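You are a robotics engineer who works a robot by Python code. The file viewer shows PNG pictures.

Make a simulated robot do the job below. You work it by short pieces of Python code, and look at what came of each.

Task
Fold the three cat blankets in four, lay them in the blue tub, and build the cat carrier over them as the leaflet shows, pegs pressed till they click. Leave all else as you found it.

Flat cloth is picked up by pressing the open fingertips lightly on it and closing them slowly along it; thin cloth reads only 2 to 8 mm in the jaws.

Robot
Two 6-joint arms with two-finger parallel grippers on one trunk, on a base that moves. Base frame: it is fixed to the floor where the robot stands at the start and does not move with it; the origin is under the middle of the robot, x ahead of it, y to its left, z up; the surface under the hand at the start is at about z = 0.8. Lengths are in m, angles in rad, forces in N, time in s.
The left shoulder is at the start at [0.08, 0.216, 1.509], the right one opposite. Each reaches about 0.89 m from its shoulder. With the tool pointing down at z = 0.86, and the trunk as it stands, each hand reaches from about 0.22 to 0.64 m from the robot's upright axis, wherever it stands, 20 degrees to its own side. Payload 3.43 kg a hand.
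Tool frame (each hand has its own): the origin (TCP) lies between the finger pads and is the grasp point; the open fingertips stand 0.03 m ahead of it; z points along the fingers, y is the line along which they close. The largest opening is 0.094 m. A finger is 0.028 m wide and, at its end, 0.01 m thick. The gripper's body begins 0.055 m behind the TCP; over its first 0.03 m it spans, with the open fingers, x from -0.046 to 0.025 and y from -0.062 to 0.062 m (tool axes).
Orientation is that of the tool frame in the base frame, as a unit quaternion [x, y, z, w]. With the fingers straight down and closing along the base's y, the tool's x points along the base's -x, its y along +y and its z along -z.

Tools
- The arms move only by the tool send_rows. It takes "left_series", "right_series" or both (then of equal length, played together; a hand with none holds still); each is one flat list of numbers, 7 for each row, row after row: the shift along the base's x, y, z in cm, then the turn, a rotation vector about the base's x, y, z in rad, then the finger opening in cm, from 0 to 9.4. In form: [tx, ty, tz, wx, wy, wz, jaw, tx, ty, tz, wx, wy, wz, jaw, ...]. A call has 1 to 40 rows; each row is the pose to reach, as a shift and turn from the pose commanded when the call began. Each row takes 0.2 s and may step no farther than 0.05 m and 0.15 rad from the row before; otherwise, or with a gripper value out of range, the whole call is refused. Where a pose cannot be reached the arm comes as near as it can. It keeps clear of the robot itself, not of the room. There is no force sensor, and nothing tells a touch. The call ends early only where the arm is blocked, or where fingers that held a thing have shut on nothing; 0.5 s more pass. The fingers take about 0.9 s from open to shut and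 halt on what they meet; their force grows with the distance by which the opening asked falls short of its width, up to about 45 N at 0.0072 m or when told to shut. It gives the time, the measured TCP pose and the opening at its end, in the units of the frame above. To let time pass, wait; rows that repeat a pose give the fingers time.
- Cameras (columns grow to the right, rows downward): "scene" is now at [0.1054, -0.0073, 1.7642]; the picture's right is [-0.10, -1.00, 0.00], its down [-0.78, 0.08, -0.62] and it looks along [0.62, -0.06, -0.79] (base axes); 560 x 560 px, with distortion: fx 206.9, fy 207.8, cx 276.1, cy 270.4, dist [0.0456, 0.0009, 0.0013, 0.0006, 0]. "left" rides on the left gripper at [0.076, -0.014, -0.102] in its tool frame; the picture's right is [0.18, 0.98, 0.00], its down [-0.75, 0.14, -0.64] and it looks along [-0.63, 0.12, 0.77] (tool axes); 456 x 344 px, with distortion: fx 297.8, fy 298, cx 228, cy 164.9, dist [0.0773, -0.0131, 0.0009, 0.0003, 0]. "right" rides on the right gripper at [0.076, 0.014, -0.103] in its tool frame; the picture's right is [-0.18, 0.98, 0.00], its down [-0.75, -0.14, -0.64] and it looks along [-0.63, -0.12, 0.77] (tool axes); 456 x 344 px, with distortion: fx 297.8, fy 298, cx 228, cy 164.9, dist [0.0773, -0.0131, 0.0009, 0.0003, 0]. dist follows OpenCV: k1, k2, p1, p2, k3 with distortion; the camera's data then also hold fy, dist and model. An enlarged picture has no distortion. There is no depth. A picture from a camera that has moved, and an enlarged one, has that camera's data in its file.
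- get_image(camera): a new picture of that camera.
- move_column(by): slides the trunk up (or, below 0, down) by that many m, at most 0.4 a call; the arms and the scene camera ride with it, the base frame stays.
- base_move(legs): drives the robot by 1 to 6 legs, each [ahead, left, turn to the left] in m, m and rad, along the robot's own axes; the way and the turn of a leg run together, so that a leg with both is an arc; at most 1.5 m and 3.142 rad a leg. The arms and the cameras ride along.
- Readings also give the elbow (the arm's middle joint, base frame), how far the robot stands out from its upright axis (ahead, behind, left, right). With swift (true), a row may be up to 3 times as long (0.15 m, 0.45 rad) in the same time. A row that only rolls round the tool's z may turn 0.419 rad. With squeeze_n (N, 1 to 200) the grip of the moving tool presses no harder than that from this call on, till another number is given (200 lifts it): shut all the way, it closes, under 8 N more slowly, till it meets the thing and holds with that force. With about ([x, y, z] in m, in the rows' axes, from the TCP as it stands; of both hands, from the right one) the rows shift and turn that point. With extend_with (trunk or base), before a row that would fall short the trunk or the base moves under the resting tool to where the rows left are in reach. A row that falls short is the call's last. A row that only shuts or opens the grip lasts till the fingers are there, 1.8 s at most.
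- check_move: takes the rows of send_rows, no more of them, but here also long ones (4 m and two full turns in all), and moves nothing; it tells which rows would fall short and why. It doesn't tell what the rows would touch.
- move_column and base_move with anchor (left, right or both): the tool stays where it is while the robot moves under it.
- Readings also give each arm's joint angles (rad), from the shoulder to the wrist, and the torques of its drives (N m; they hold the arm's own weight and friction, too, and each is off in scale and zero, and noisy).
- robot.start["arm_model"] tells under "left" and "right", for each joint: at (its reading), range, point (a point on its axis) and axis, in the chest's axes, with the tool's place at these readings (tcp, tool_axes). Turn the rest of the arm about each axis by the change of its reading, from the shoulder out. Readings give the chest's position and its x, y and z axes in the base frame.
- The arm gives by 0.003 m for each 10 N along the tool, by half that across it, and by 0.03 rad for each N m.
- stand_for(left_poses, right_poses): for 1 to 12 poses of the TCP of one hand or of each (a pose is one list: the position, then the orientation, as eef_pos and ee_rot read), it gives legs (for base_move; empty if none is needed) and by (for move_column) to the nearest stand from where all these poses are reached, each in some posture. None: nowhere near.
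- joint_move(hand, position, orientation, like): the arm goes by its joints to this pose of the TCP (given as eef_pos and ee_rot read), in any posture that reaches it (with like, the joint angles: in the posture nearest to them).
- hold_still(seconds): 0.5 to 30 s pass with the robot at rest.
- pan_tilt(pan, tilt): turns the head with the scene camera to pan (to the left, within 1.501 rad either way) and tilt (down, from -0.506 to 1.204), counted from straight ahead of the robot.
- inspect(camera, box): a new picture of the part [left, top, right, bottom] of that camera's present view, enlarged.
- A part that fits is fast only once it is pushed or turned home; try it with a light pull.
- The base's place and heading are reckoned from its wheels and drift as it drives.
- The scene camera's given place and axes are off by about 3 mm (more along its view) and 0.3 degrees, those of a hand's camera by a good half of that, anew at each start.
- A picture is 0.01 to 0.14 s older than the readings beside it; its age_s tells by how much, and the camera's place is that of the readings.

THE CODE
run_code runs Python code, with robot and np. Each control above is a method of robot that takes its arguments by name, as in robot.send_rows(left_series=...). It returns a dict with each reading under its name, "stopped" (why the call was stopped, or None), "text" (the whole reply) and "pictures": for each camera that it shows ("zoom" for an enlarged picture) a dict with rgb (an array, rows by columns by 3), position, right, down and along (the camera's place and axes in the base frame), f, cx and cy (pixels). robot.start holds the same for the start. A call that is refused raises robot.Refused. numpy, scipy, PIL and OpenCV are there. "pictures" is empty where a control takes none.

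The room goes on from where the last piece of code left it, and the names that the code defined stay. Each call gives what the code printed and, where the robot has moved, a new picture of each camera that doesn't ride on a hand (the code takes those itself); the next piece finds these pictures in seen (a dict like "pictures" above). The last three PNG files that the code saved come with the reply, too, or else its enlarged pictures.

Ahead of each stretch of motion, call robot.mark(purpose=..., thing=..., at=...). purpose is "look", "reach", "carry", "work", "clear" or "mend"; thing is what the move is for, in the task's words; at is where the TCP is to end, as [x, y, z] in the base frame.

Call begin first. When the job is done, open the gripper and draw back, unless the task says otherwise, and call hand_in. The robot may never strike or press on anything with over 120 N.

Request:
begin()

```text
The code runs in /workdir/runs/start0.
clock: 0.0
left_eef_pos: [0.553, 0.2445, 1.0787]
left_ee_rot: [0.0, 1.0, 0.0, 0.0]
left_gripper_width: 0.094
left_joint angles: [0.061, 0.382, 0.0, 1.618, 0.0, -1.998, -0.061]
left_joint torques: [2.72, 15.61, 0.07, 6.26, -0.09, 0.12, 0.05]
left_elbow: [0.249, 0.226, 1.186]
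right_eef_pos: [0.5567, -0.3126, 1.0673]
right_ee_rot: [0.001, 1.0, -0.001, 0.0]
right_gripper_width: 0.094
right_joint angles: [0.201, 0.407, 0.0, 1.541, 0.0, -1.946, -0.199]
right_joint torques: [-1.04, 14.36, -0.3, 7.19, -0.01, -0.06, -0.05]
right_elbow: [0.254, -0.251, 1.19]
trunk travel left (down, up): [-0.84, 0.0]
robot x, y, heading: [-0.0035, -0.0021, -0.001]
stands out: [0.6, 0.33, 0.31, 0.37]
chest position: [0.0004, 0.0, 1.5084]
chest axes: [[1.0, 0.0, -0.0003], [0.0, 1.0, 0.0], [0.0003, 0.0, 1.0]]
head pan, tilt: [-0.096, 0.904]
at 0 s; pictures: scene
```

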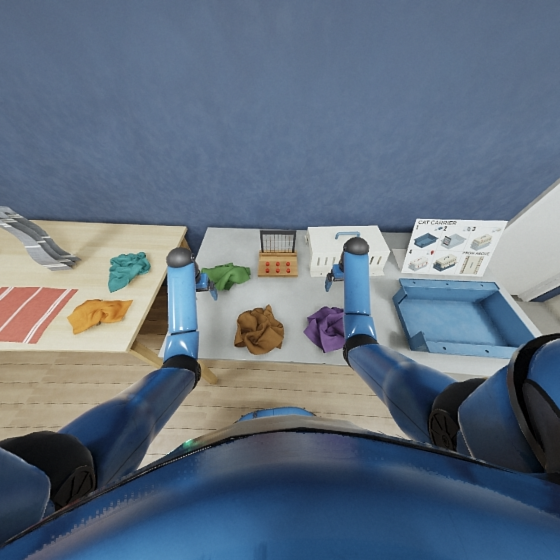

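```python
print(robot.start.keys())
import PIL.Image as I
def save(p,name): I.fromarray(p['rgb']).save(name)
for n,b in [('leaf',[395,205,515,290]),('mid',[190,210,400,370]),('tub',[380,260,550,380])]:
    r=robot.inspect(camera='scene',box=b)
    p=r['pictures']['zoom']; save(p,n+'.png'); print(p['rgb'].shape, {k:v for k,v in p.items() if k!='rgb'})
print(robot.start['arm_model'])
```

```text
dict_keys(['stopped', 'text', 'clock', 'left_eef_pos', 'left_ee_rot', 'left_gripper_width', 'left_joint angles', 'left_joint torques', 'left_elbow', 'right_eef_pos', 'right_ee_rot', 'right_gripper_width', 'right_joint angles', 'right_joint torques', 'right_elbow', 'trunk travel left (down, up)', 'robot x, y, heading', 'stands out', 'chest position', 'chest axes', 'head pan, tilt', 'pictures', 'arm_model'])
(560, 560, 3) {'position': array([ 0.1054, -0.0073,  1.7642]), 'right': array([-0.0957, -0.9954,  0.    ]), 'down': array([-0.7825,  0.0753, -0.618 ]), 'along': array([ 0.6152, -0.0592, -0.7861]), 'f': 1061.2, 'cx': -598.6, 'cy': 395.0, 'age_s': 0.083}
(560, 560, 3) {'position': array([ 0.1054, -0.0073,  1.7642]), 'right': array([-0.0957, -0.9954,  0.    ]), 'down': array([-0.7825,  0.0753, -0.618 ]), 'along': array([ 0.6152, -0.0592, -0.7861]), 'f': 559.1, 'cx': 230.8, 'cy': 228.6, 'age_s': 0.083}
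(560, 560, 3) {'position': array([ 0.1054, -0.0073,  1.7642]), 'right': array([-0.0957, -0.9954,  0.    ]), 'down': array([-0.7825,  0.0753, -0.618 ]), 'along': array([ 0.6152, -0.0592, -0.7861]), 'f': 753.1, 'cx': -368.9, 'cy': 105.2, 'age_s': 0.083}
{'left': {'at': [0.06091, 0.38135, 0.0, 1.61705, -0.0007, -1.99858, -0.06091], 'range': [[-1.8675, 1.8675], [-1.15192, 2.16421], [0.0, 0.0], [0.03491, 2.56563], [-2.86234, 2.86234], [-2.00713, 2.00713], [-3.00197, 3.00197]], 'point': [[0.0796, 0.2157, 0.1021], [0.0796, 0.2156, 0.0002], [0.12, 0.2181, -0.1007], [0.2486, 0.2259, -0.3223], [0.3563, 0.2325, -0.3138], [0.5524, 0.2445, -0.2242], [0.5524, 0.2445, -0.2942]], 'axis': [[-0.0003, 0.0, 1.0], [0.0608, -0.9981, 0.0], [0.0, 0.0, 0.0], [0.0608, -0.9981, 0.0], [-0.9081, -0.0554, -0.4151], [0.0611, -0.9981, -0.0006], [-0.0002, -0.0006, 1.0]], 'slides': [False, False, False, False, False, False, False], 'tcp': [0.5524, 0.2446, -0.4292], 'tool_axes': [[-1.0, -0.0002, -0.0002], [-0.0002, 1.0, 0.0006], [0.0002, 0.0006, -1.0]]}, 'right': {'at': [0.20036, 0.40596, 0.0, 1.54165, -0.00087, -1.94691, -0.19897], 'range': [[-1.8675, 1.8675], [-1.15192, 2.16421], [0.0, 0.0], [0.03491, 2.56563], [-2.86234, 2.86234], [-2.00713, 2.00713], [-3.00197, 3.00197]], 'point': [[0.0796, -0.2156, 0.1021], [0.0796, -0.2156, 0.0002], [0.1217, -0.2242, -0.0997], [0.2533, -0.2509, -0.3181], [0.3592, -0.2724, -0.3151], [0.556, -0.3123, -0.2356], [0.556, -0.3124, -0.3056]], 'axis': [[0.0003, 0.0, -1.0], [-0.199, -0.98, 0.0], [0.0, 0.0, 0.0], [-0.199, -0.98, 0.0], [0.9111, -0.185, 0.3682], [-0.1993, -0.9799, 0.0008], [0.0009, -0.001, -1.0]], 'slides': [False, False, False, False, False, False, False], 'tcp': [0.5561, -0.3125, -0.4406], 'tool_axes': [[-1.0, 0.0017, -0.0009], [0.0017, 1.0, -0.001], [0.0009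, -0.001, -1.0]]}}
at 0 s; pictures: leaf.png, mid.png, tub.png
```

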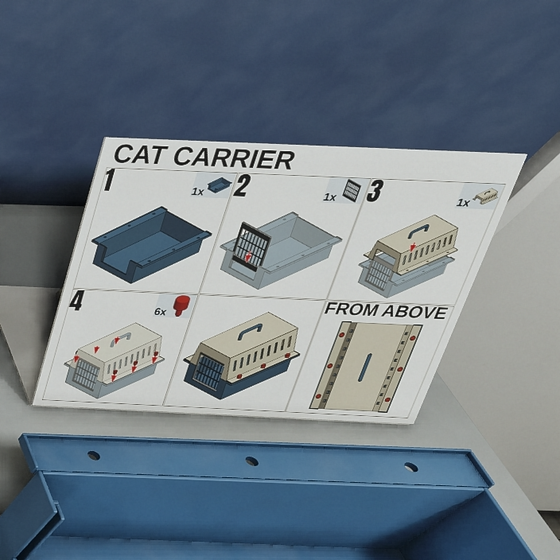

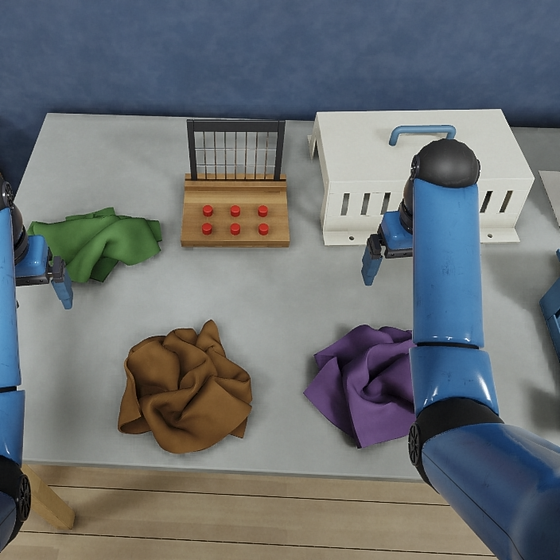

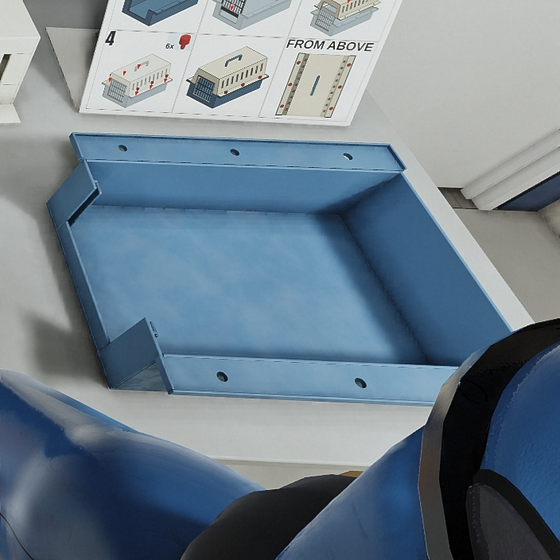

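```python
for n,b in [('leaf1',[408,222,463,277]),('leaf2',[450,222,505,277]),('side',[0,190,200,370])]:
    r=robot.inspect(camera='scene',box=b)
    p=r['pictures']['zoom']; save(p,n+'.png')
print(robot.start['text'])
print({k:v for k,v in robot.start['pictures']['scene'].items() if k!='rgb'})
```

```text
clock: 0.0
left_eef_pos: [0.553, 0.2445, 1.0787]
left_ee_rot: [0.0, 1.0, 0.0, 0.0]
left_gripper_width: 0.094
left_joint angles: [0.061, 0.382, 0.0, 1.618, 0.0, -1.998, -0.061]
left_joint torques: [2.72, 15.61, 0.07, 6.26, -0.09, 0.12, 0.05]
left_elbow: [0.249, 0.226, 1.186]
right_eef_pos: [0.5567, -0.3126, 1.0673]
right_ee_rot: [0.001, 1.0, -0.001, 0.0]
right_gripper_width: 0.094
right_joint angles: [0.201, 0.407, 0.0, 1.541, 0.0, -1.946, -0.199]
right_joint torques: [-1.04, 14.36, -0.3, 7.19, -0.01, -0.06, -0.05]
right_elbow: [0.254, -0.251, 1.19]
trunk travel left (down, up): [-0.84, 0.0]
robot x, y, heading: [-0.0035, -0.0021, -0.001]
stands out: [0.6, 0.33, 0.31, 0.37]
chest position: [0.0004, 0.0, 1.5084]
chest axes: [[1.0, 0.0, -0.0003], [0.0, 1.0, 0.0], [0.0003, 0.0, 1.0]]
head pan, tilt: [-0.096, 0.904]
{'position': array([ 0.1054, -0.0073,  1.7642]), 'right': array([-0.0957, -0.9954,  0.    ]), 'down': array([-0.7825,  0.0753, -0.618 ]), 'along': array([ 0.6152, -0.0592, -0.7861]), 'f': 206.9, 'cx': 276.1, 'cy': 270.4, 'fy': 207.8, 'dist': array([0.0456, 0.0009, 0.0013, 0.0006, 0.    ]), 'model': 'radial', 'age_s': 0.083}
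at 0 s; pictures: leaf1.png, leaf2.png, side.png
```

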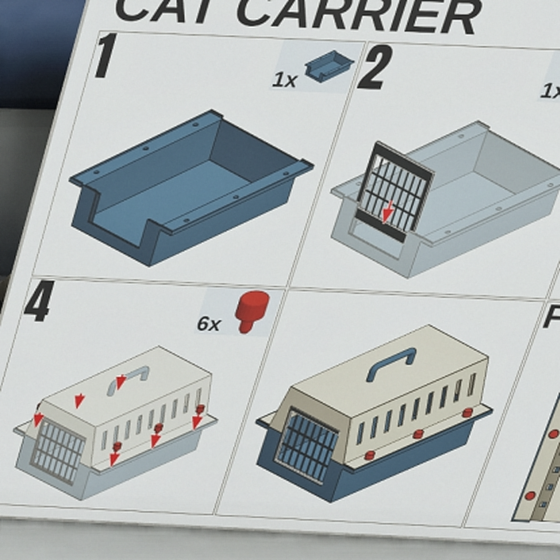

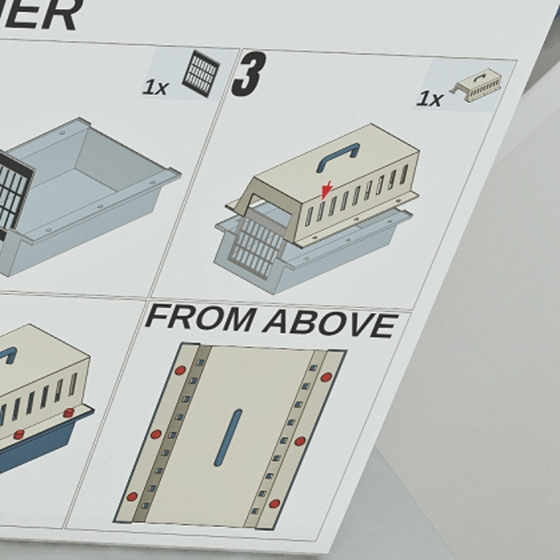

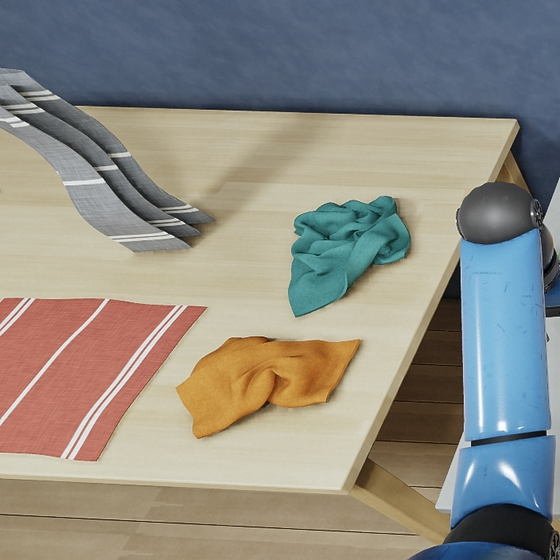

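```python
import cv2, time
from scipy.spatial.transform import Rotation as R
def ray(p,u,v):
    if 'dist' in p and p.get('dist') is not None and np.any(p['dist']):
        K=np.array([[p['f'],0,p['cx']],[0,p.get('fy',p['f']),p['cy']],[0,0,1]])
        x,y=cv2.undistortPoints(np.array([[[u,v]]],float),K,np.array(p['dist'],float))[0,0]
    else:
        x=(u-p['cx'])/p['f']; y=(v-p['cy'])/p.get('fy',p['f'])
    d=p['along']+x*p['right']+y*p['down']
    return np.array(p['position'],float), d/np.linalg.norm(d)
def onz(p,u,v,z):
    o,d=ray(p,u,v); return o+d*(z-o[2])/d[2]
def proj(p,P):
    P=np.atleast_2d(np.array(P,float))-p['position']
    c=np.stack([P@p['right'],P@p['down'],P@p['along']],1)
    K=np.array([[p['f'],0,p['cx']],[0,p.get('fy',p['f']),p['cy']],[0,0,1]])
    d=np.array(p.get('dist',np.zeros(5)),float)
    return cv2.projectPoints(c,np.zeros(3),np.zeros(3),K,d)[0][:,0]
def tri(obs):
    A=np.zeros((3,3));b=np.zeros(3);rs=[]
    for p,u,v in obs:
        o,d=ray(p,u,v); M=np.eye(3)-np.outer(d,d); A+=M;b+=M@o; rs.append((o,M))
    X=np.linalg.solve(A,b)
    return X,[round(float(np.linalg.norm(M@(X-o))),4) for o,M in rs]
np.set_printoptions(precision=4,suppress=True,linewidth=160)
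def zoom(box,name=None,cam='scene'):
    p=robot.inspect(camera=cam,box=[int(b) for b in box])['pictures']['zoom']
    if name: save(p,name+'.png')
    return p
S0=robot.start['pictures']['scene']
for n,(u,v) in dict(tabFL=(160,356),tabBL=(208,227),tabFR=(470,372),green=(224,277),brown=(259,330),purple=(325,330),peg=(278,268),tubFL=(408,349),tubBL=(400,280),tubBR=(497,283)).items():
    print(n,onz(S0,u,v,0.8))
zb=zoom([225,295,295,365],'brown'); zg=zoom([190,245,260,315],'green'); zd=zoom([248,222,308,282],'door')
```

```text
tabFL [0.4341 0.4754 0.8   ]
tabBL [1.2917 0.3606 0.8   ]
tabFR [ 0.2547 -0.8272  0.8   ]
green [0.8409 0.2239 0.8   ]
brown [0.5059 0.037  0.8   ]
purple [ 0.4763 -0.2792  0.8   ]
peg [ 0.877 -0.093  0.8  ]
tubFL [ 0.3601 -0.6255  0.8   ]
tubBL [ 0.7258 -0.7676  0.8   ]
tubBR [ 0.6617 -1.2603  0.8   ]
at 0 s; pictures: brown.png, green.png, door.png
```

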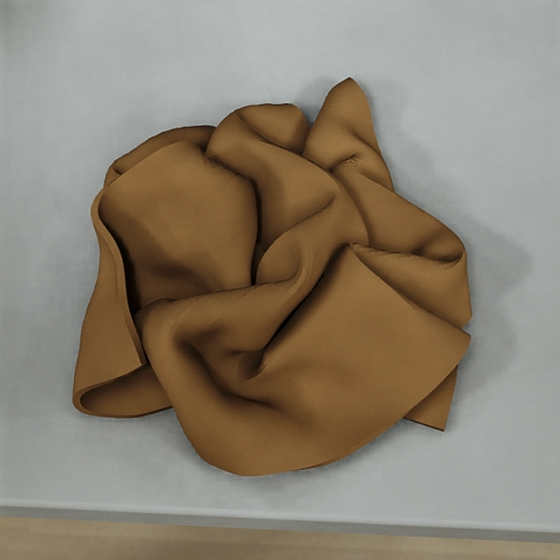

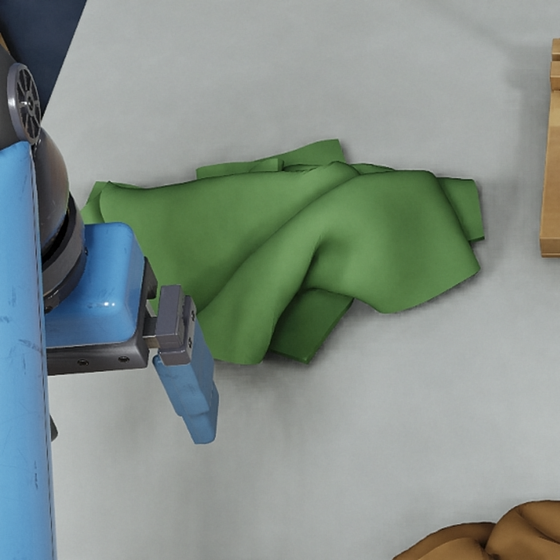

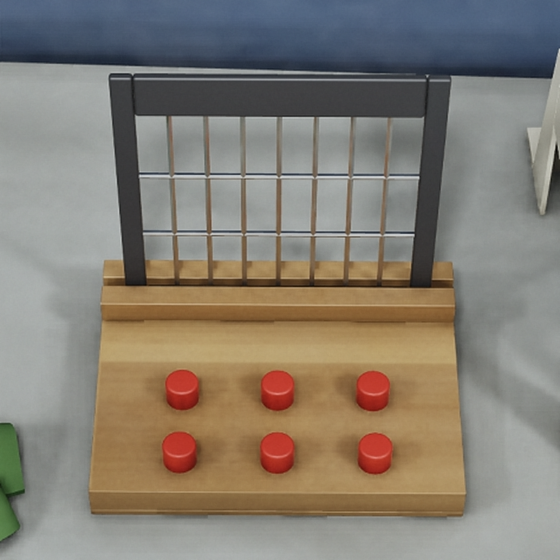

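```python
L0=robot.get_image(camera='left')['pictures']['left']; R0=robot.get_image(camera='right')['pictures']['right']
def up(p,name,s=2): I.fromarray(cv2.resize(p['rgb'],None,fx=s,fy=s,interpolation=cv2.INTER_CUBIC)).save(name+'.png')
up(L0,'L'); up(R0,'R')
zp=zoom([295,295,365,365],'purple')
print({k:v for k,v in L0.items() if k!='rgb'})
```

```text
{'position': array([0.4768, 0.2303, 1.1812]), 'right': array([-0.1836,  0.983 , -0.0004]), 'down': array([0.7538, 0.1411, 0.6418]), 'along': array([ 0.6309,  0.1176, -0.7668]), 'f': 297.8, 'cx': 228.0, 'cy': 164.9, 'fy': 298.0, 'dist': array([ 0.0773, -0.0131,  0.0009,  0.0003,  0.    ]), 'model': 'radial', 'age_s': 0.068}
at 0 s; pictures: L.png, R.png, purple.png
```

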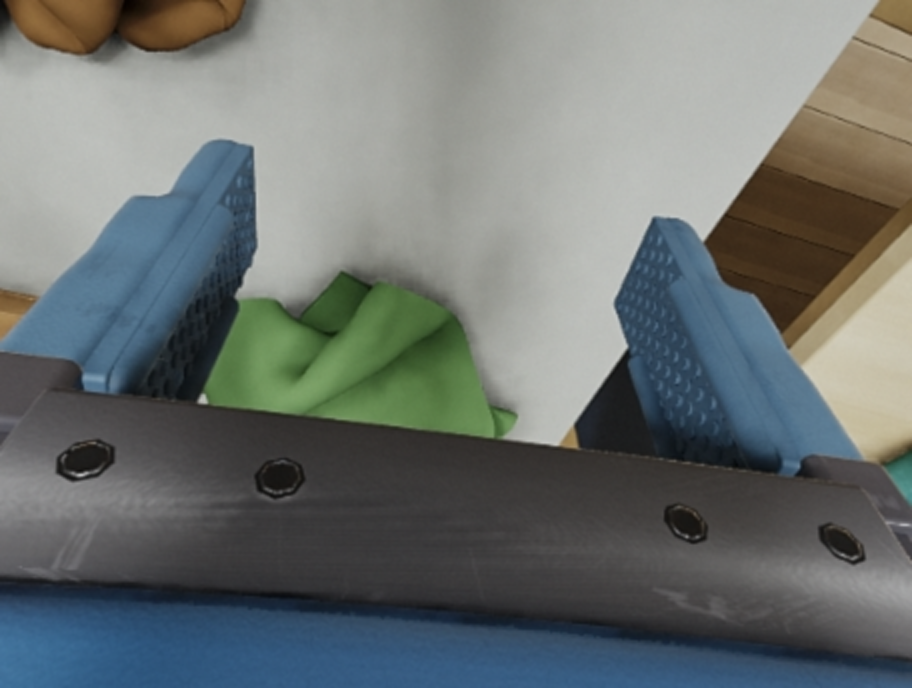

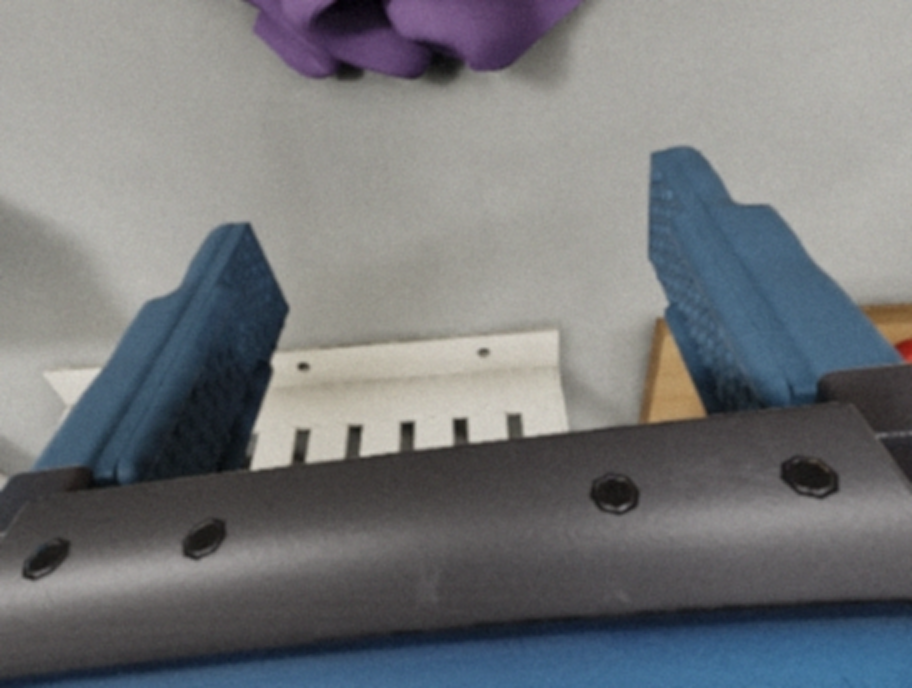

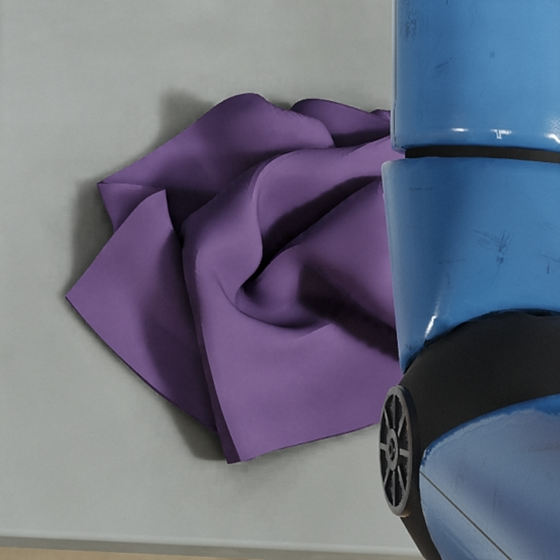

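```python
zs=zoom([300,218,400,290],'shell')
zr=zoom([10,140,300,240],'rz',cam='right')
zl=zoom([100,110,280,240],'lz',cam='left')
```

```text
at 0 s; pictures: shell.png, rz.png, lz.png
```

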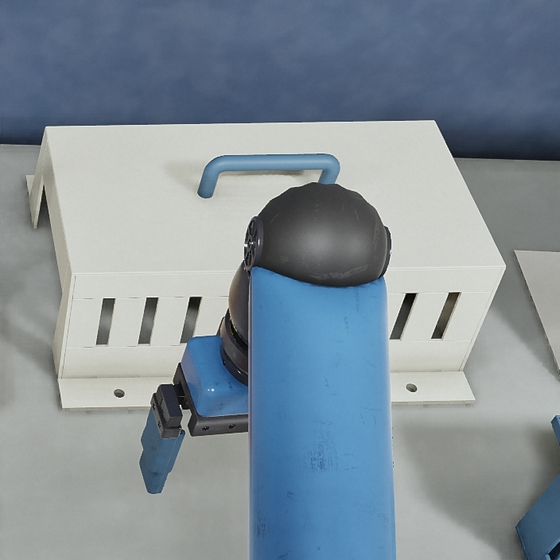

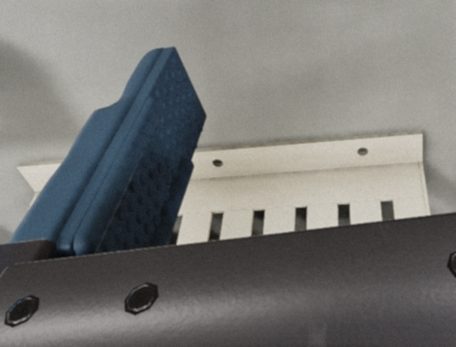

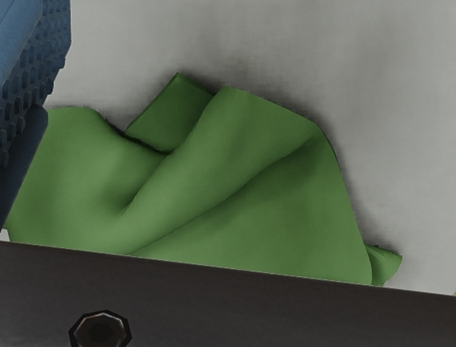

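```python
print('hole',tri([(zs,119.5,393.5),(zr,362.5,151.5)]))
print('cornerL',tri([(zs,61,408),(zr,422,133.5)]))
print('cornerR',tri([(zs,474,401),(zr,18,166)]))
print('green c',tri([(zg,308,362),(zl,178,72)]))
```

```text
hole (array([ 0.8057, -0.337 ,  0.8063]), [0.002, 0.002])
cornerL (array([ 0.7984, -0.2757,  0.7996]), [0.0021, 0.0021])
cornerR (array([ 0.7509, -0.681 ,  0.8197]), [0.0002, 0.0002])
green c (array([0.7453, 0.1922, 0.8034]), [0.0002, 0.0002])
at 0 s; pictures: none, as the robot has not moved
```

```python
def ortho(ps,x0,x1,y0,y1,z=0.802,res=0.001,name=None,grid=0.05):
    # image: up = +x, left = +y
    if isinstance(ps,dict): ps=[ps]
    xs=np.arange(x1,x0,-res); ys=np.arange(y1,y0,-res)
    X,Y=np.meshgrid(xs,ys,indexing='ij')
    P=np.stack([X.ravel(),Y.ravel(),np.full(X.size,z)],1)
    out=np.zeros(X.shape+(3,),np.uint8)
    for p in ps:
        Q=P-p['position']; c=np.stack([Q@p['right'],Q@p['down'],Q@p['along']],1)
        x=c[:,0]/c[:,2]; y=c[:,1]/c[:,2]
        d=p.get('dist')
        if d is not None:
            r2=x*x+y*y; k=1+d[0]*r2+d[1]*r2*r2
            x,y=x*k+2*d[2]*x*y+d[3]*(r2+2*x*x), y*k+d[2]*(r2+2*y*y)+2*d[3]*x*y
        u=(x*p['f']+p['cx']).reshape(X.shape).astype(np.float32); v=(y*p.get('fy',p['f'])+p['cy']).reshape(X.shape).astype(np.float32)
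        h,w=p['rgb'].shape[:2]
        m=(u>=0)&(u<=w-1)&(v>=0)&(v<=h-1)&(c[:,2].reshape(X.shape)>0)
        im=cv2.remap(p['rgb'],u,v,cv2.INTER_CUBIC)
        out[m]=im[m]
    raw=out.copy()
    if grid:
        ov=out.copy()
        for gx in np.arange(np.ceil(x0/grid-1e-6)*grid,x1,grid):
            r=int(round((x1-gx)/res)); cv2.line(ov,(0,r),(out.shape[1],r),(255,255,0),1)
        for gy in np.arange(np.ceil(y0/grid-1e-6)*grid,y1,grid):
            c_=int(round((y1-gy)/res)); cv2.line(ov,(c_,0),(c_,out.shape[0]),(255,255,0),1)
        out=cv2.addWeighted(ov,0.3,out,0.7,0)
        for gx in np.arange(np.ceil(x0/grid-1e-6)*grid,x1,grid):
            r=int(round((x1-gx)/res)); cv2.putText(out,'%.2f'%gx,(0,r-2),0,0.35,(255,0,0),1,cv2.LINE_AA)
        for gy in np.arange(np.ceil(y0/grid-1e-6)*grid,y1,grid):
            c_=int(round((y1-gy)/res)); cv2.putText(out,'%.2f'%gy,(c_-14,10),0,0.35,(255,0,0),1,cv2.LINE_AA)
    if name: I.fromarray(out).save(name+'.png')
    return raw
zA=zoom([150,200,350,400]); zB=zoom([330,200,560,400])
ortho([S0,zB,zA],0.25,1.35,-1.3,0.6,res=0.0016,name='top',grid=0.1)
```

```text
at 0 s; pictures: top.png
```

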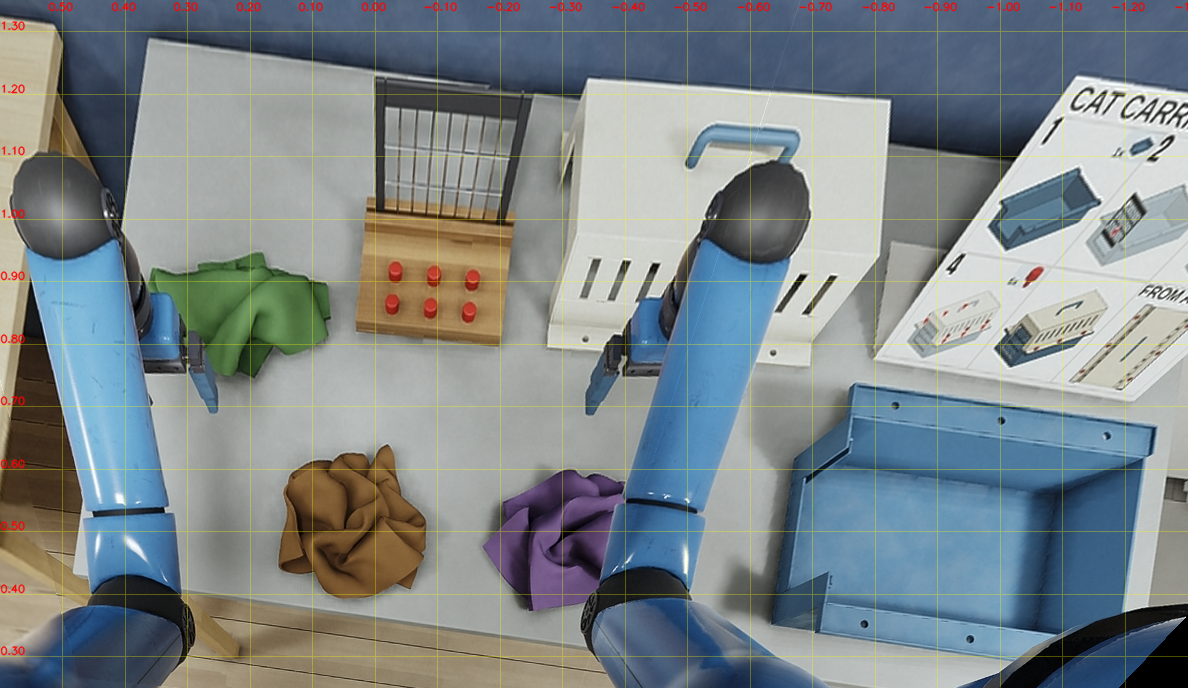

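```python
def enh(p,name,s=1.6,g=0.7):
    im=(255*(p['rgb']/255.)**g).astype(np.uint8)
    lab=cv2.cvtColor(im,cv2.COLOR_RGB2LAB); lab[...,0]=cv2.createCLAHE(2.0,(4,4)).apply(lab[...,0]); im=cv2.cvtColor(lab,cv2.COLOR_LAB2RGB)
    im=cv2.resize(im,None,fx=s,fy=s,interpolation=cv2.INTER_CUBIC)
    h,w=p['rgb'].shape[:2]
    for u in range(0,w,50):
        cv2.line(im,(int((u+.5)*s),0),(int((u+.5)*s),8),(255,0,0),1); cv2.putText(im,str(u),(int(u*s)+2,18),0,0.4,(255,0,0),1,cv2.LINE_AA)
    for v in range(0,h,50):
        cv2.line(im,(0,int((v+.5)*s)),(8,int((v+.5)*s)),(255,0,0),1); cv2.putText(im,str(v),(10,int(v*s)+4),0,0.4,(255,0,0),1,cv2.LINE_AA)
    I.fromarray(im).save(name+'.png')
zb=zoom([230,300,290,360]); enh(zb,'b',2)
```

```text
at 0 s; pictures: b.png
```

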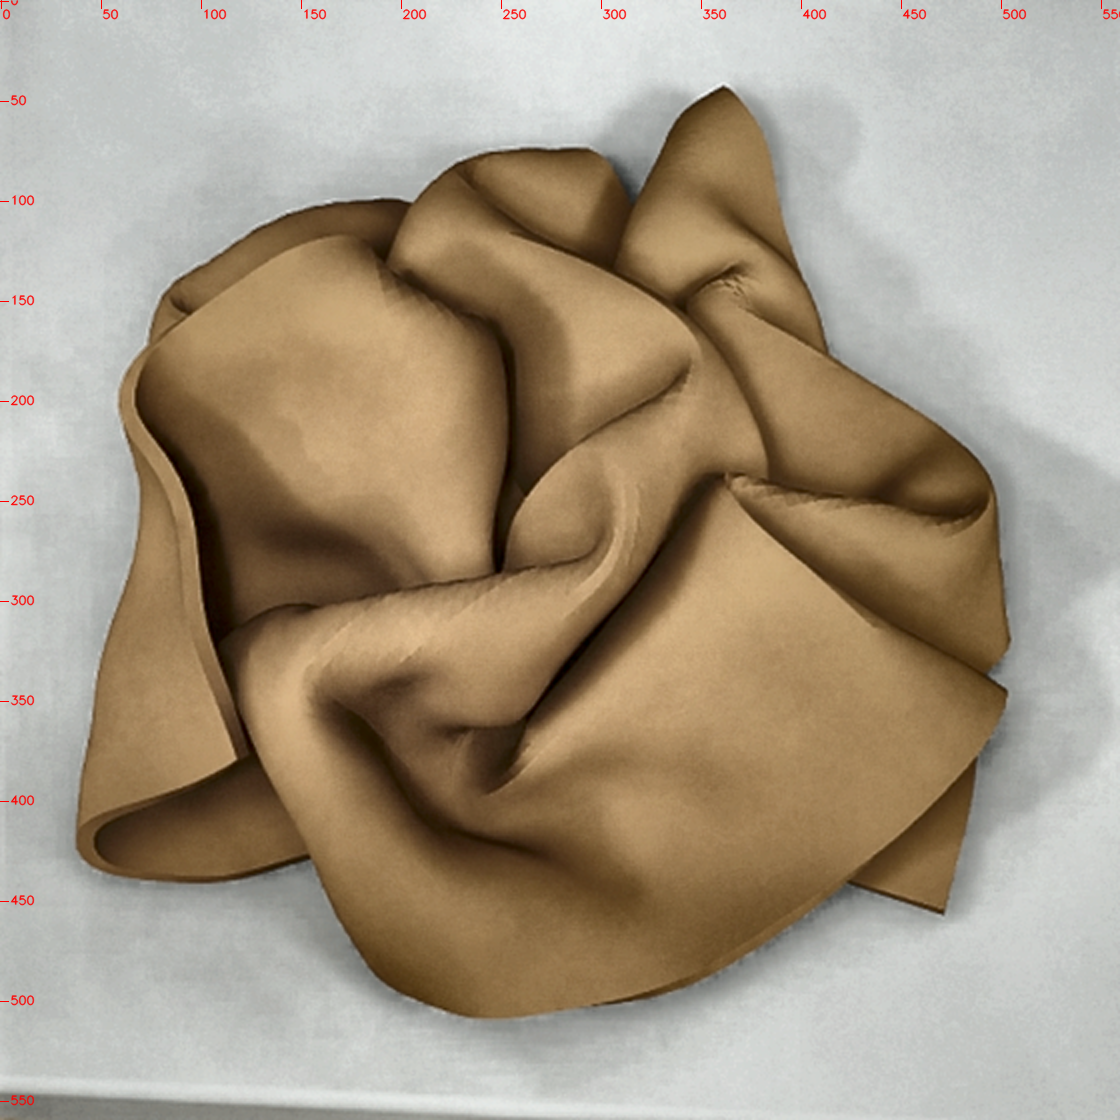

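```python
from scipy.optimize import least_squares
AM=robot.start['arm_model']
IDX=[0,1,3,4,5,6]
def fk(h,q,pts=False):
    m=AM[h]; Rm=np.eye(3); t=np.zeros(3); P=[]
    for i in range(7):
        p=np.array(m['point'][i]); P.append(Rm@p+t)
        if i==2: continue
        a=np.array(m['axis'][i]); a=a/np.linalg.norm(a)
        Ri=R.from_rotvec(a*(q[i]-m['at'][i])).as_matrix()
        t=Rm@(p-Ri@p)+t; Rm=Rm@Ri
    pos=Rm@np.array(m['tcp'])+t; Rt=Rm@np.array(m['tool_axes']).T
    return (pos,Rt,np.array(P)) if pts else (pos,Rt)
def ik(h,pos,Rt,q0=None,chest=(0,0,1.5084),yaw=0.):
    m=AM[h]; Rz=R.from_euler('z',-yaw).as_matrix()
    pos=Rz@(np.array(pos)-np.array(chest)); Rt=Rz@Rt
    q0=np.array(m['at'] if q0 is None else q0,float)
    lo=np.array([m['range'][i][0] for i in IDX]); hi=np.array([m['range'][i][1] for i in IDX])
    def f(x):
        q=np.zeros(7); q[IDX]=x; p,Q=fk(h,q)
        return np.r_[p-pos,0.2*R.from_matrix(Q@Rt.T).as_rotvec()]
    s=least_squares(f,np.clip(q0[IDX],lo+1e-4,hi-1e-4),bounds=(lo,hi),max_nfev=60)
    q=np.zeros(7); q[IDX]=s.x
    return q,float(np.linalg.norm(s.fun))
RD=np.diag([-1.,1,-1])
def rot(yaw=0,fwd=0,side=0,spin=0):
    # tool down; spin about tool axis (ccw from above), fwd: fingers lean ahead, side: fingers lean to +y, yaw: whole about z (degrees)
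    return (R.from_euler('z',yaw,degrees=True)*R.from_euler('x',side,degrees=True)*R.from_euler('y',-fwd,degrees=True)*R.from_euler('z',spin,degrees=True)).as_matrix()@RD
print(rot(fwd=30)[:,2],rot(side=30)[:,2])
for ch in (1.5084,1.40,1.30):
  for fw in (0,25,45):
    print('chest',ch,'fwd',fw)
    for z in (0.83,1.0,1.15,1.3):
        row=''
        for x in np.arange(0.25,0.95,0.05):
            q,e=ik('left',[x,0.17,z],rot(fwd=fw),chest=(0,0,ch))
            row+=(' %.2f'%x if e<0.002 else '  -- ')
        print('  z',z,row)
```

```text
[ 0.5    0.    -0.866] [ 0.     0.5   -0.866]
chest 1.5084 fwd 0
  z 0.83  0.25 0.30 0.35 0.40 0.45 0.50 0.55  --   --   --   --   --   --   -- 
  z 1.0  0.25 0.30 0.35 0.40 0.45 0.50 0.55 0.60 0.65  --   --   --   --   -- 
  z 1.15   --   --   --   --   --   --   --   --  0.65 0.70  --   --   --   -- 
  z 1.3   --   --   --   --   --   --   --   --   --   --  0.75  --   --   -- 
chest 1.5084 fwd 25
  z 0.83  0.25 0.30 0.35 0.40 0.45 0.50 0.55 0.60  --   --   --   --   --   -- 
  z 1.0  0.25 0.30 0.35 0.40 0.45 0.50 0.55 0.60 0.65 0.70 0.75  --   --   -- 
  z 1.15   --   --   --  0.40 0.45 0.50 0.55 0.60 0.65 0.70 0.75 0.80  --   -- 
  z 1.3   --   --   --   --   --   --   --   --   --  0.70 0.75 0.80 0.85  -- 
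chest 1.5084 fwd 45
  z 0.83  0.25 0.30 0.35 0.40 0.45 0.50 0.55 0.60 0.65  --   --   --   --   -- 
  z 1.0  0.25 0.30 0.35 0.40 0.45 0.50 0.55 0.60 0.65 0.70 0.75 0.80  --   -- 
  z 1.15   --   --   --  0.40 0.45 0.50 0.55 0.60 0.65 0.70 0.75 0.80 0.85  -- 
  z 1.3   --   --   --   --   --  0.50 0.55 0.60 0.65 0.70 0.75 0.80 0.85 0.90
chest 1.4 fwd 0
  z 0.83  0.25 0.30 0.35 0.40 0.45 0.50 0.55 0.60 0.65  --   --   --   --   -- 
  z 1.0   --   --   --   --   --   --   --  0.60 0.65 0.70  --   --   --   -- 
  z 1.15   --   --   --   --   --   --   --   --   --   --  0.75  --   --   -- 
  z 1.3   --   --   --   --   --   --   --   --   --   --  0.75  --   --   -- 
chest 1.4 fwd 25
  z 0.83  0.25 0.30 0.35 0.40 0.45 0.50 0.55 0.60 0.65 0.70  --   --   --   -- 
  z 1.0   --   --  0.35 0.40 0.45 0.50 0.55 0.60 0.65 0.70 0.75 0.80  --   -- 
  z 1.15   --   --   --   --   --   --   --   --  0.65 0.70 0.75 0.80  --   -- 
  z 1.3   --   --   --   --   --   --   --   --   --   --  0.75 0.80  --   -- 
chest 1.4 fwd 45
  z 0.83  0.25 0.30 0.35 0.40 0.45 0.50 0.55 0.60 0.65 0.70 0.75  --   --   -- 
  z 1.0   --  0.30 0.35 0.40 0.45 0.50 0.55 0.60 0.65 0.70 0.75 0.80 0.85  -- 
  z 1.15   --   --   --   --   --  0.50 0.55 0.60 0.65 0.70 0.75 0.80 0.85 0.90
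  z 1.3   --   --   --   --   --   --   --   --  0.65 0.70 0.75 0.80 0.85 0.90
chest 1.3 fwd 0
  z 0.83  0.25 0.30 0.35 0.40 0.45 0.50 0.55 0.60 0.65 0.70  --   --   --   -- 
  z 1.0   --   --   --   --   --   --   --   --   --  0.70 0.75  --   --   -- 
  z 1.15   --   --   --   --   --   --   --   --   --   --  0.75  --   --   -- 
  z 1.3   --   --   --   --   --   --   --   --   --   --   --   --   --   -- 
chest 1.3 fwd 25
  z 0.83  0.25 0.30 0.35 0.40 0.45 0.50 0.55 0.60 0.65 0.70 0.75  --   --   -- 
  z 1.0   --   --   --   --   --   --  0.55 0.60 0.65 0.70 0.75 0.80  --   -- 
  z 1.15   --   --   --   --   --   --   --   --   --   --  0.75 0.80 0.85  -- 
  z 1.3   --   --   --   --   --   --   --   --   --   --   --  0.80  --   -- 
chest 1.3 fwd 45
  z 0.83  0.25 0.30 0.35 0.40 0.45 0.50 0.55 0.60 0.65 0.70 0.75 0.80  --   -- 
  z 1.0   --   --   --   --  0.45 0.50 0.55 0.60 0.65 0.70 0.75 0.80 0.85  -- 
  z 1.15   --   --   --   --   --   --   --  0.60 0.65 0.70 0.75 0.80 0.85 0.90
  z 1.3   --   --   --   --   --   --   --   --   --  0.70 0.75 0.80 0.85  --
at 0 s; pictures: none, as the robot has not moved
```

```python
zf=zoom([130,300,400,440]); enh(zf,'f',2,0.9)
print(robot.stand_for(left_poses=[[0.80,0.19,0.83,0,1,0,0]]))
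print(robot.stand_for(left_poses=[[1.0,-0.1,0.97,0,1,0,0]]))
print(robot.stand_for(right_poses=[[0.9,-0.5,0.97,0,1,0,0]]))
```

```text
{'stopped': None, 'text': 'legs: [[0.225, 0.0, 0.0], [0.0, 0.0, -0.262]]\nby: -0.2', 'legs': [[0.225, 0.0, 0.0], [0.0, 0.0, -0.262]], 'by': -0.2, 'pictures': {}}
{'stopped': None, 'text': 'legs: [[0.225, 0.15, 0.0], [0.0, 0.0, -1.571]]\nby: -0.2', 'legs': [[0.225, 0.15, 0.0], [0.0, 0.0, -1.571]], 'by': -0.2, 'pictures': {}}
{'stopped': None, 'text': 'legs: [[0.15, -0.225, 0.0], [0.0, 0.0, 0.524]]\nby: -0.2', 'legs': [[0.15, -0.225, 0.0], [0.0, 0.0, 0.524]], 'by': -0.2, 'pictures': {}}
at 0 s; pictures: scene, f.png
```

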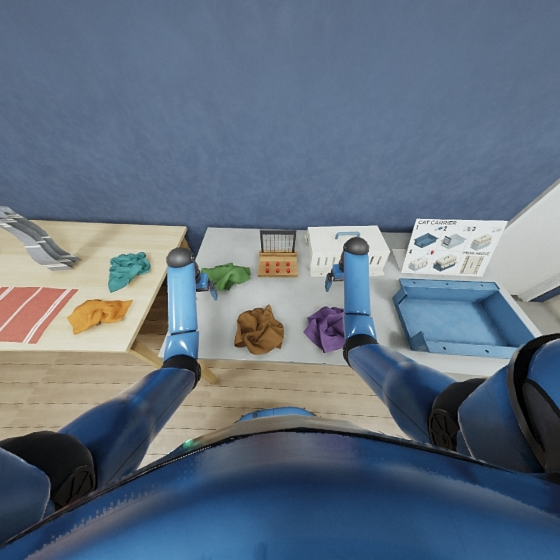

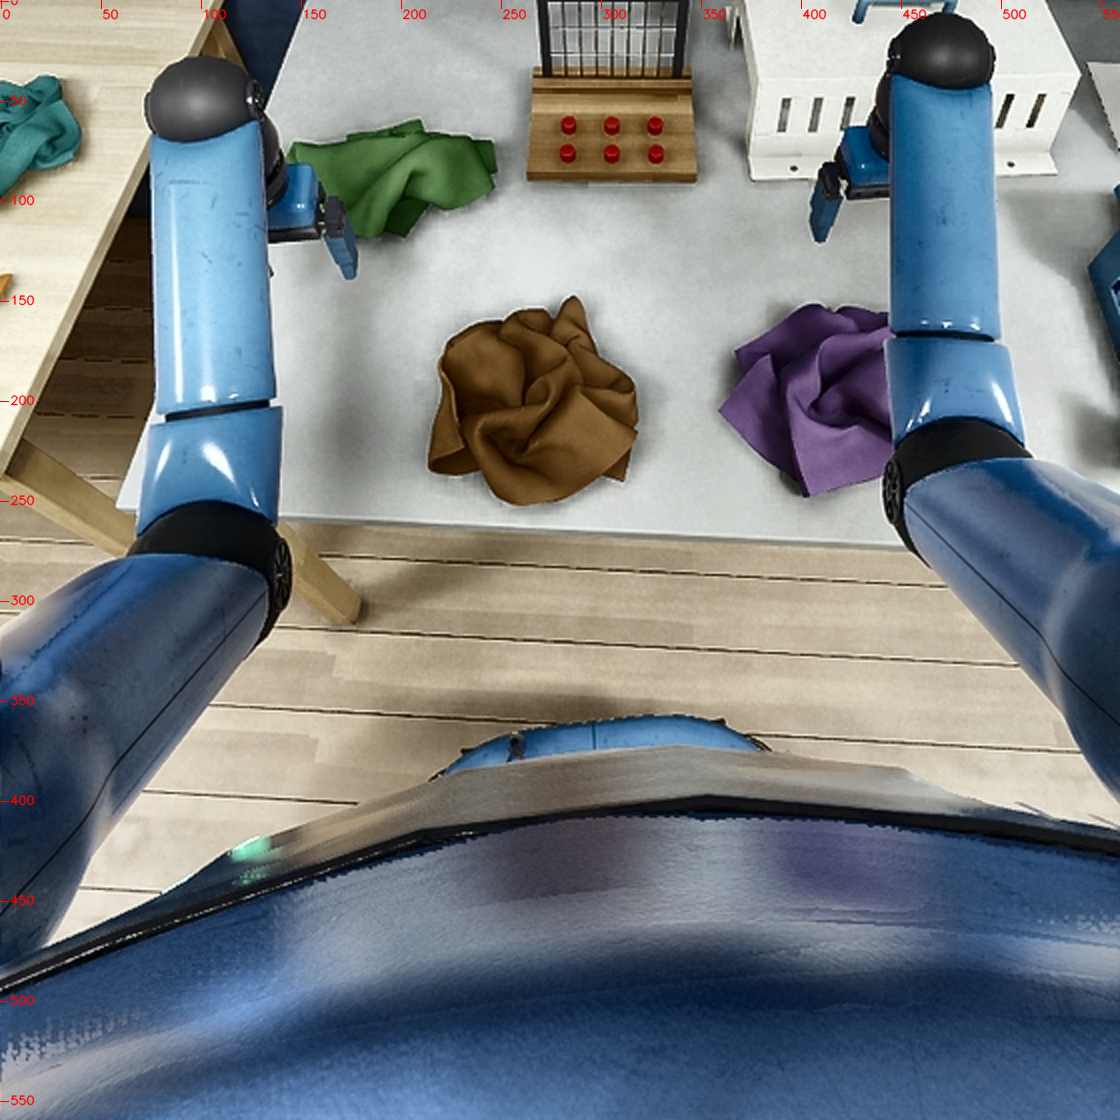

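```python
a=onz(zf,58.5,254,0.8); b=onz(zf,450,271,0.8); print(a,b,np.arctan2(*(a-b)[[0,1]]))
print('base front',[onz(zf,330,357,z) for z in (0.15,0.25,0.35)])
print('leg foot',onz(zf,175,310,0))
for n,(u,v) in dict(A=(118,380),B=(502,347),C=(472,455),D=(362,43),curl=(45,420)).items():
    print(n,[onz(zb,u,v,z) for z in (0.803,0.84)])
```

```text
[0.432  0.4819 0.8   ] [ 0.3192 -0.3358  0.8   ] 0.1371105717017052
base front [array([ 0.2525, -0.108 ,  0.15  ]), array([ 0.2434, -0.1017,  0.25  ]), array([ 0.2342, -0.0955,  0.35  ])]
leg foot [0.4621 0.4207 0.    ]
A [array([0.461, 0.115, 0.803]), array([0.4473, 0.1103, 0.84  ])]
B [array([ 0.4593, -0.0779,  0.803 ]), array([ 0.4457, -0.0751,  0.84  ])]
C [array([ 0.4075, -0.0569,  0.803 ]), array([ 0.3959, -0.055 ,  0.84  ])]
D [array([ 0.6387, -0.0204,  0.803 ]), array([ 0.6182, -0.0199,  0.84  ])]
curl [array([0.4445, 0.1508, 0.803 ]), array([0.4315, 0.1447, 0.84  ])]
at 0 s; pictures: none, as the robot has not moved
```

```python
TH=-0.137
RT=R.from_euler('z',TH).as_matrix()
def W(a,b,z): return RT@np.array([a,b,z],float)      # table coords -> base frame
def T(p): return RT.T@np.array(p,float)
zp0=zoom([295,295,365,365]); ztub0=zoom([385,268,475,358]); ztub0b=zoom([455,268,545,358])
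robot.mark(purpose='reach',thing='purple cat blanket',at=[0.47,-0.28,0.86])
r=robot.base_move(legs=[[0.084,-0.284,-0.136]])
print(r['text'])
```

```text
clock: 2.6
left_eef_pos: [0.6442, -0.1223, 1.0791]
left_ee_rot: [0.068, 0.998, 0.001, -0.001]
left_gripper_width: 0.094
left_joint angles: [0.061, 0.382, 0.0, 1.618, 0.0, -2.0, -0.061]
left_joint torques: [2.69, 15.83, -0.1, 6.25, -0.18, 0.1, 0.04]
left_elbow: [0.34, -0.098, 1.186]
right_eef_pos: [0.5726, -0.6746, 1.0666]
right_ee_rot: [0.069, 0.998, 0.001, 0.0]
right_gripper_width: 0.094
right_joint angles: [0.201, 0.407, 0.0, 1.541, -0.002, -1.948, -0.199]
right_joint torques: [-0.93, 14.71, -0.85, 6.68, 0.14, -0.06, -0.07]
right_elbow: [0.281, -0.571, 1.19]
trunk travel left (down, up): [-0.84, 0.0]
robot x, y, heading: [0.0643, -0.2876, -0.136]
stands out: [0.6, 0.4, 0.37, 0.38]
chest position: [0.0638, -0.2905, 1.5084]
chest axes: [[0.9908, -0.1353, -0.0007], [0.1353, 0.9908, 0.002], [0.0004, -0.002, 1.0]]
head pan, tilt: [-0.096, 0.904]
at 3 s; pictures: scene, 025_zoom.png, 026_zoom.png, 027_zoom.png
```

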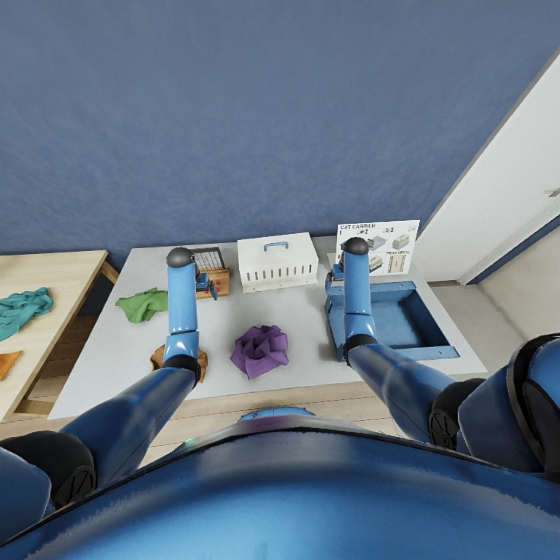

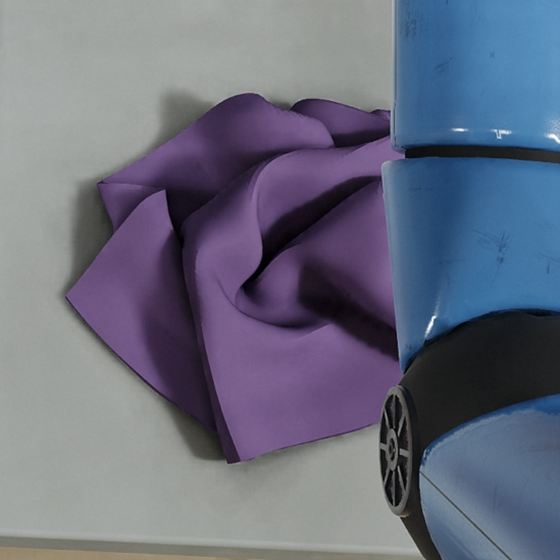

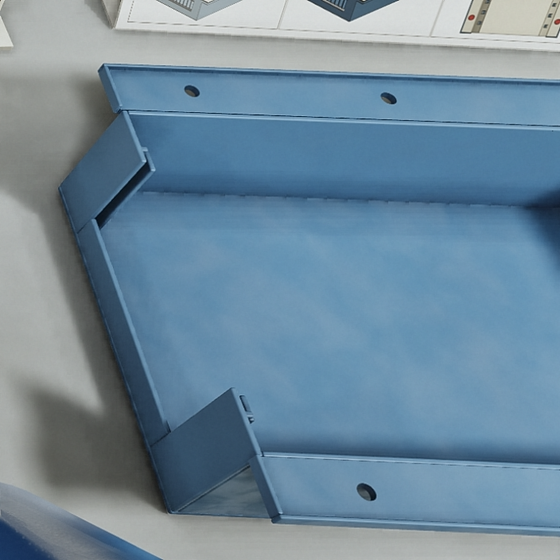

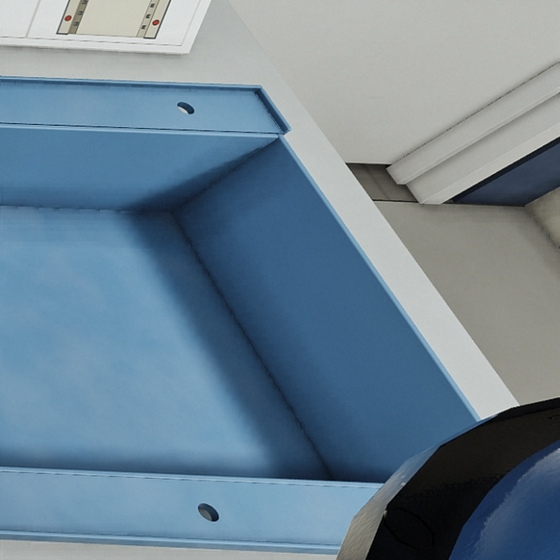

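```python
S1=seen['scene']
zp1=zoom([222,315,297,390]); enh(zp1,'p',2)
zs1=zoom([230,220,325,310]); enh(zs1,'s',1.6,1.0)
zg1=zoom([108,275,178,345]); enh(zg1,'g',1.6)
```

```text
at 3 s; pictures: p.png, s.png, g.png
```

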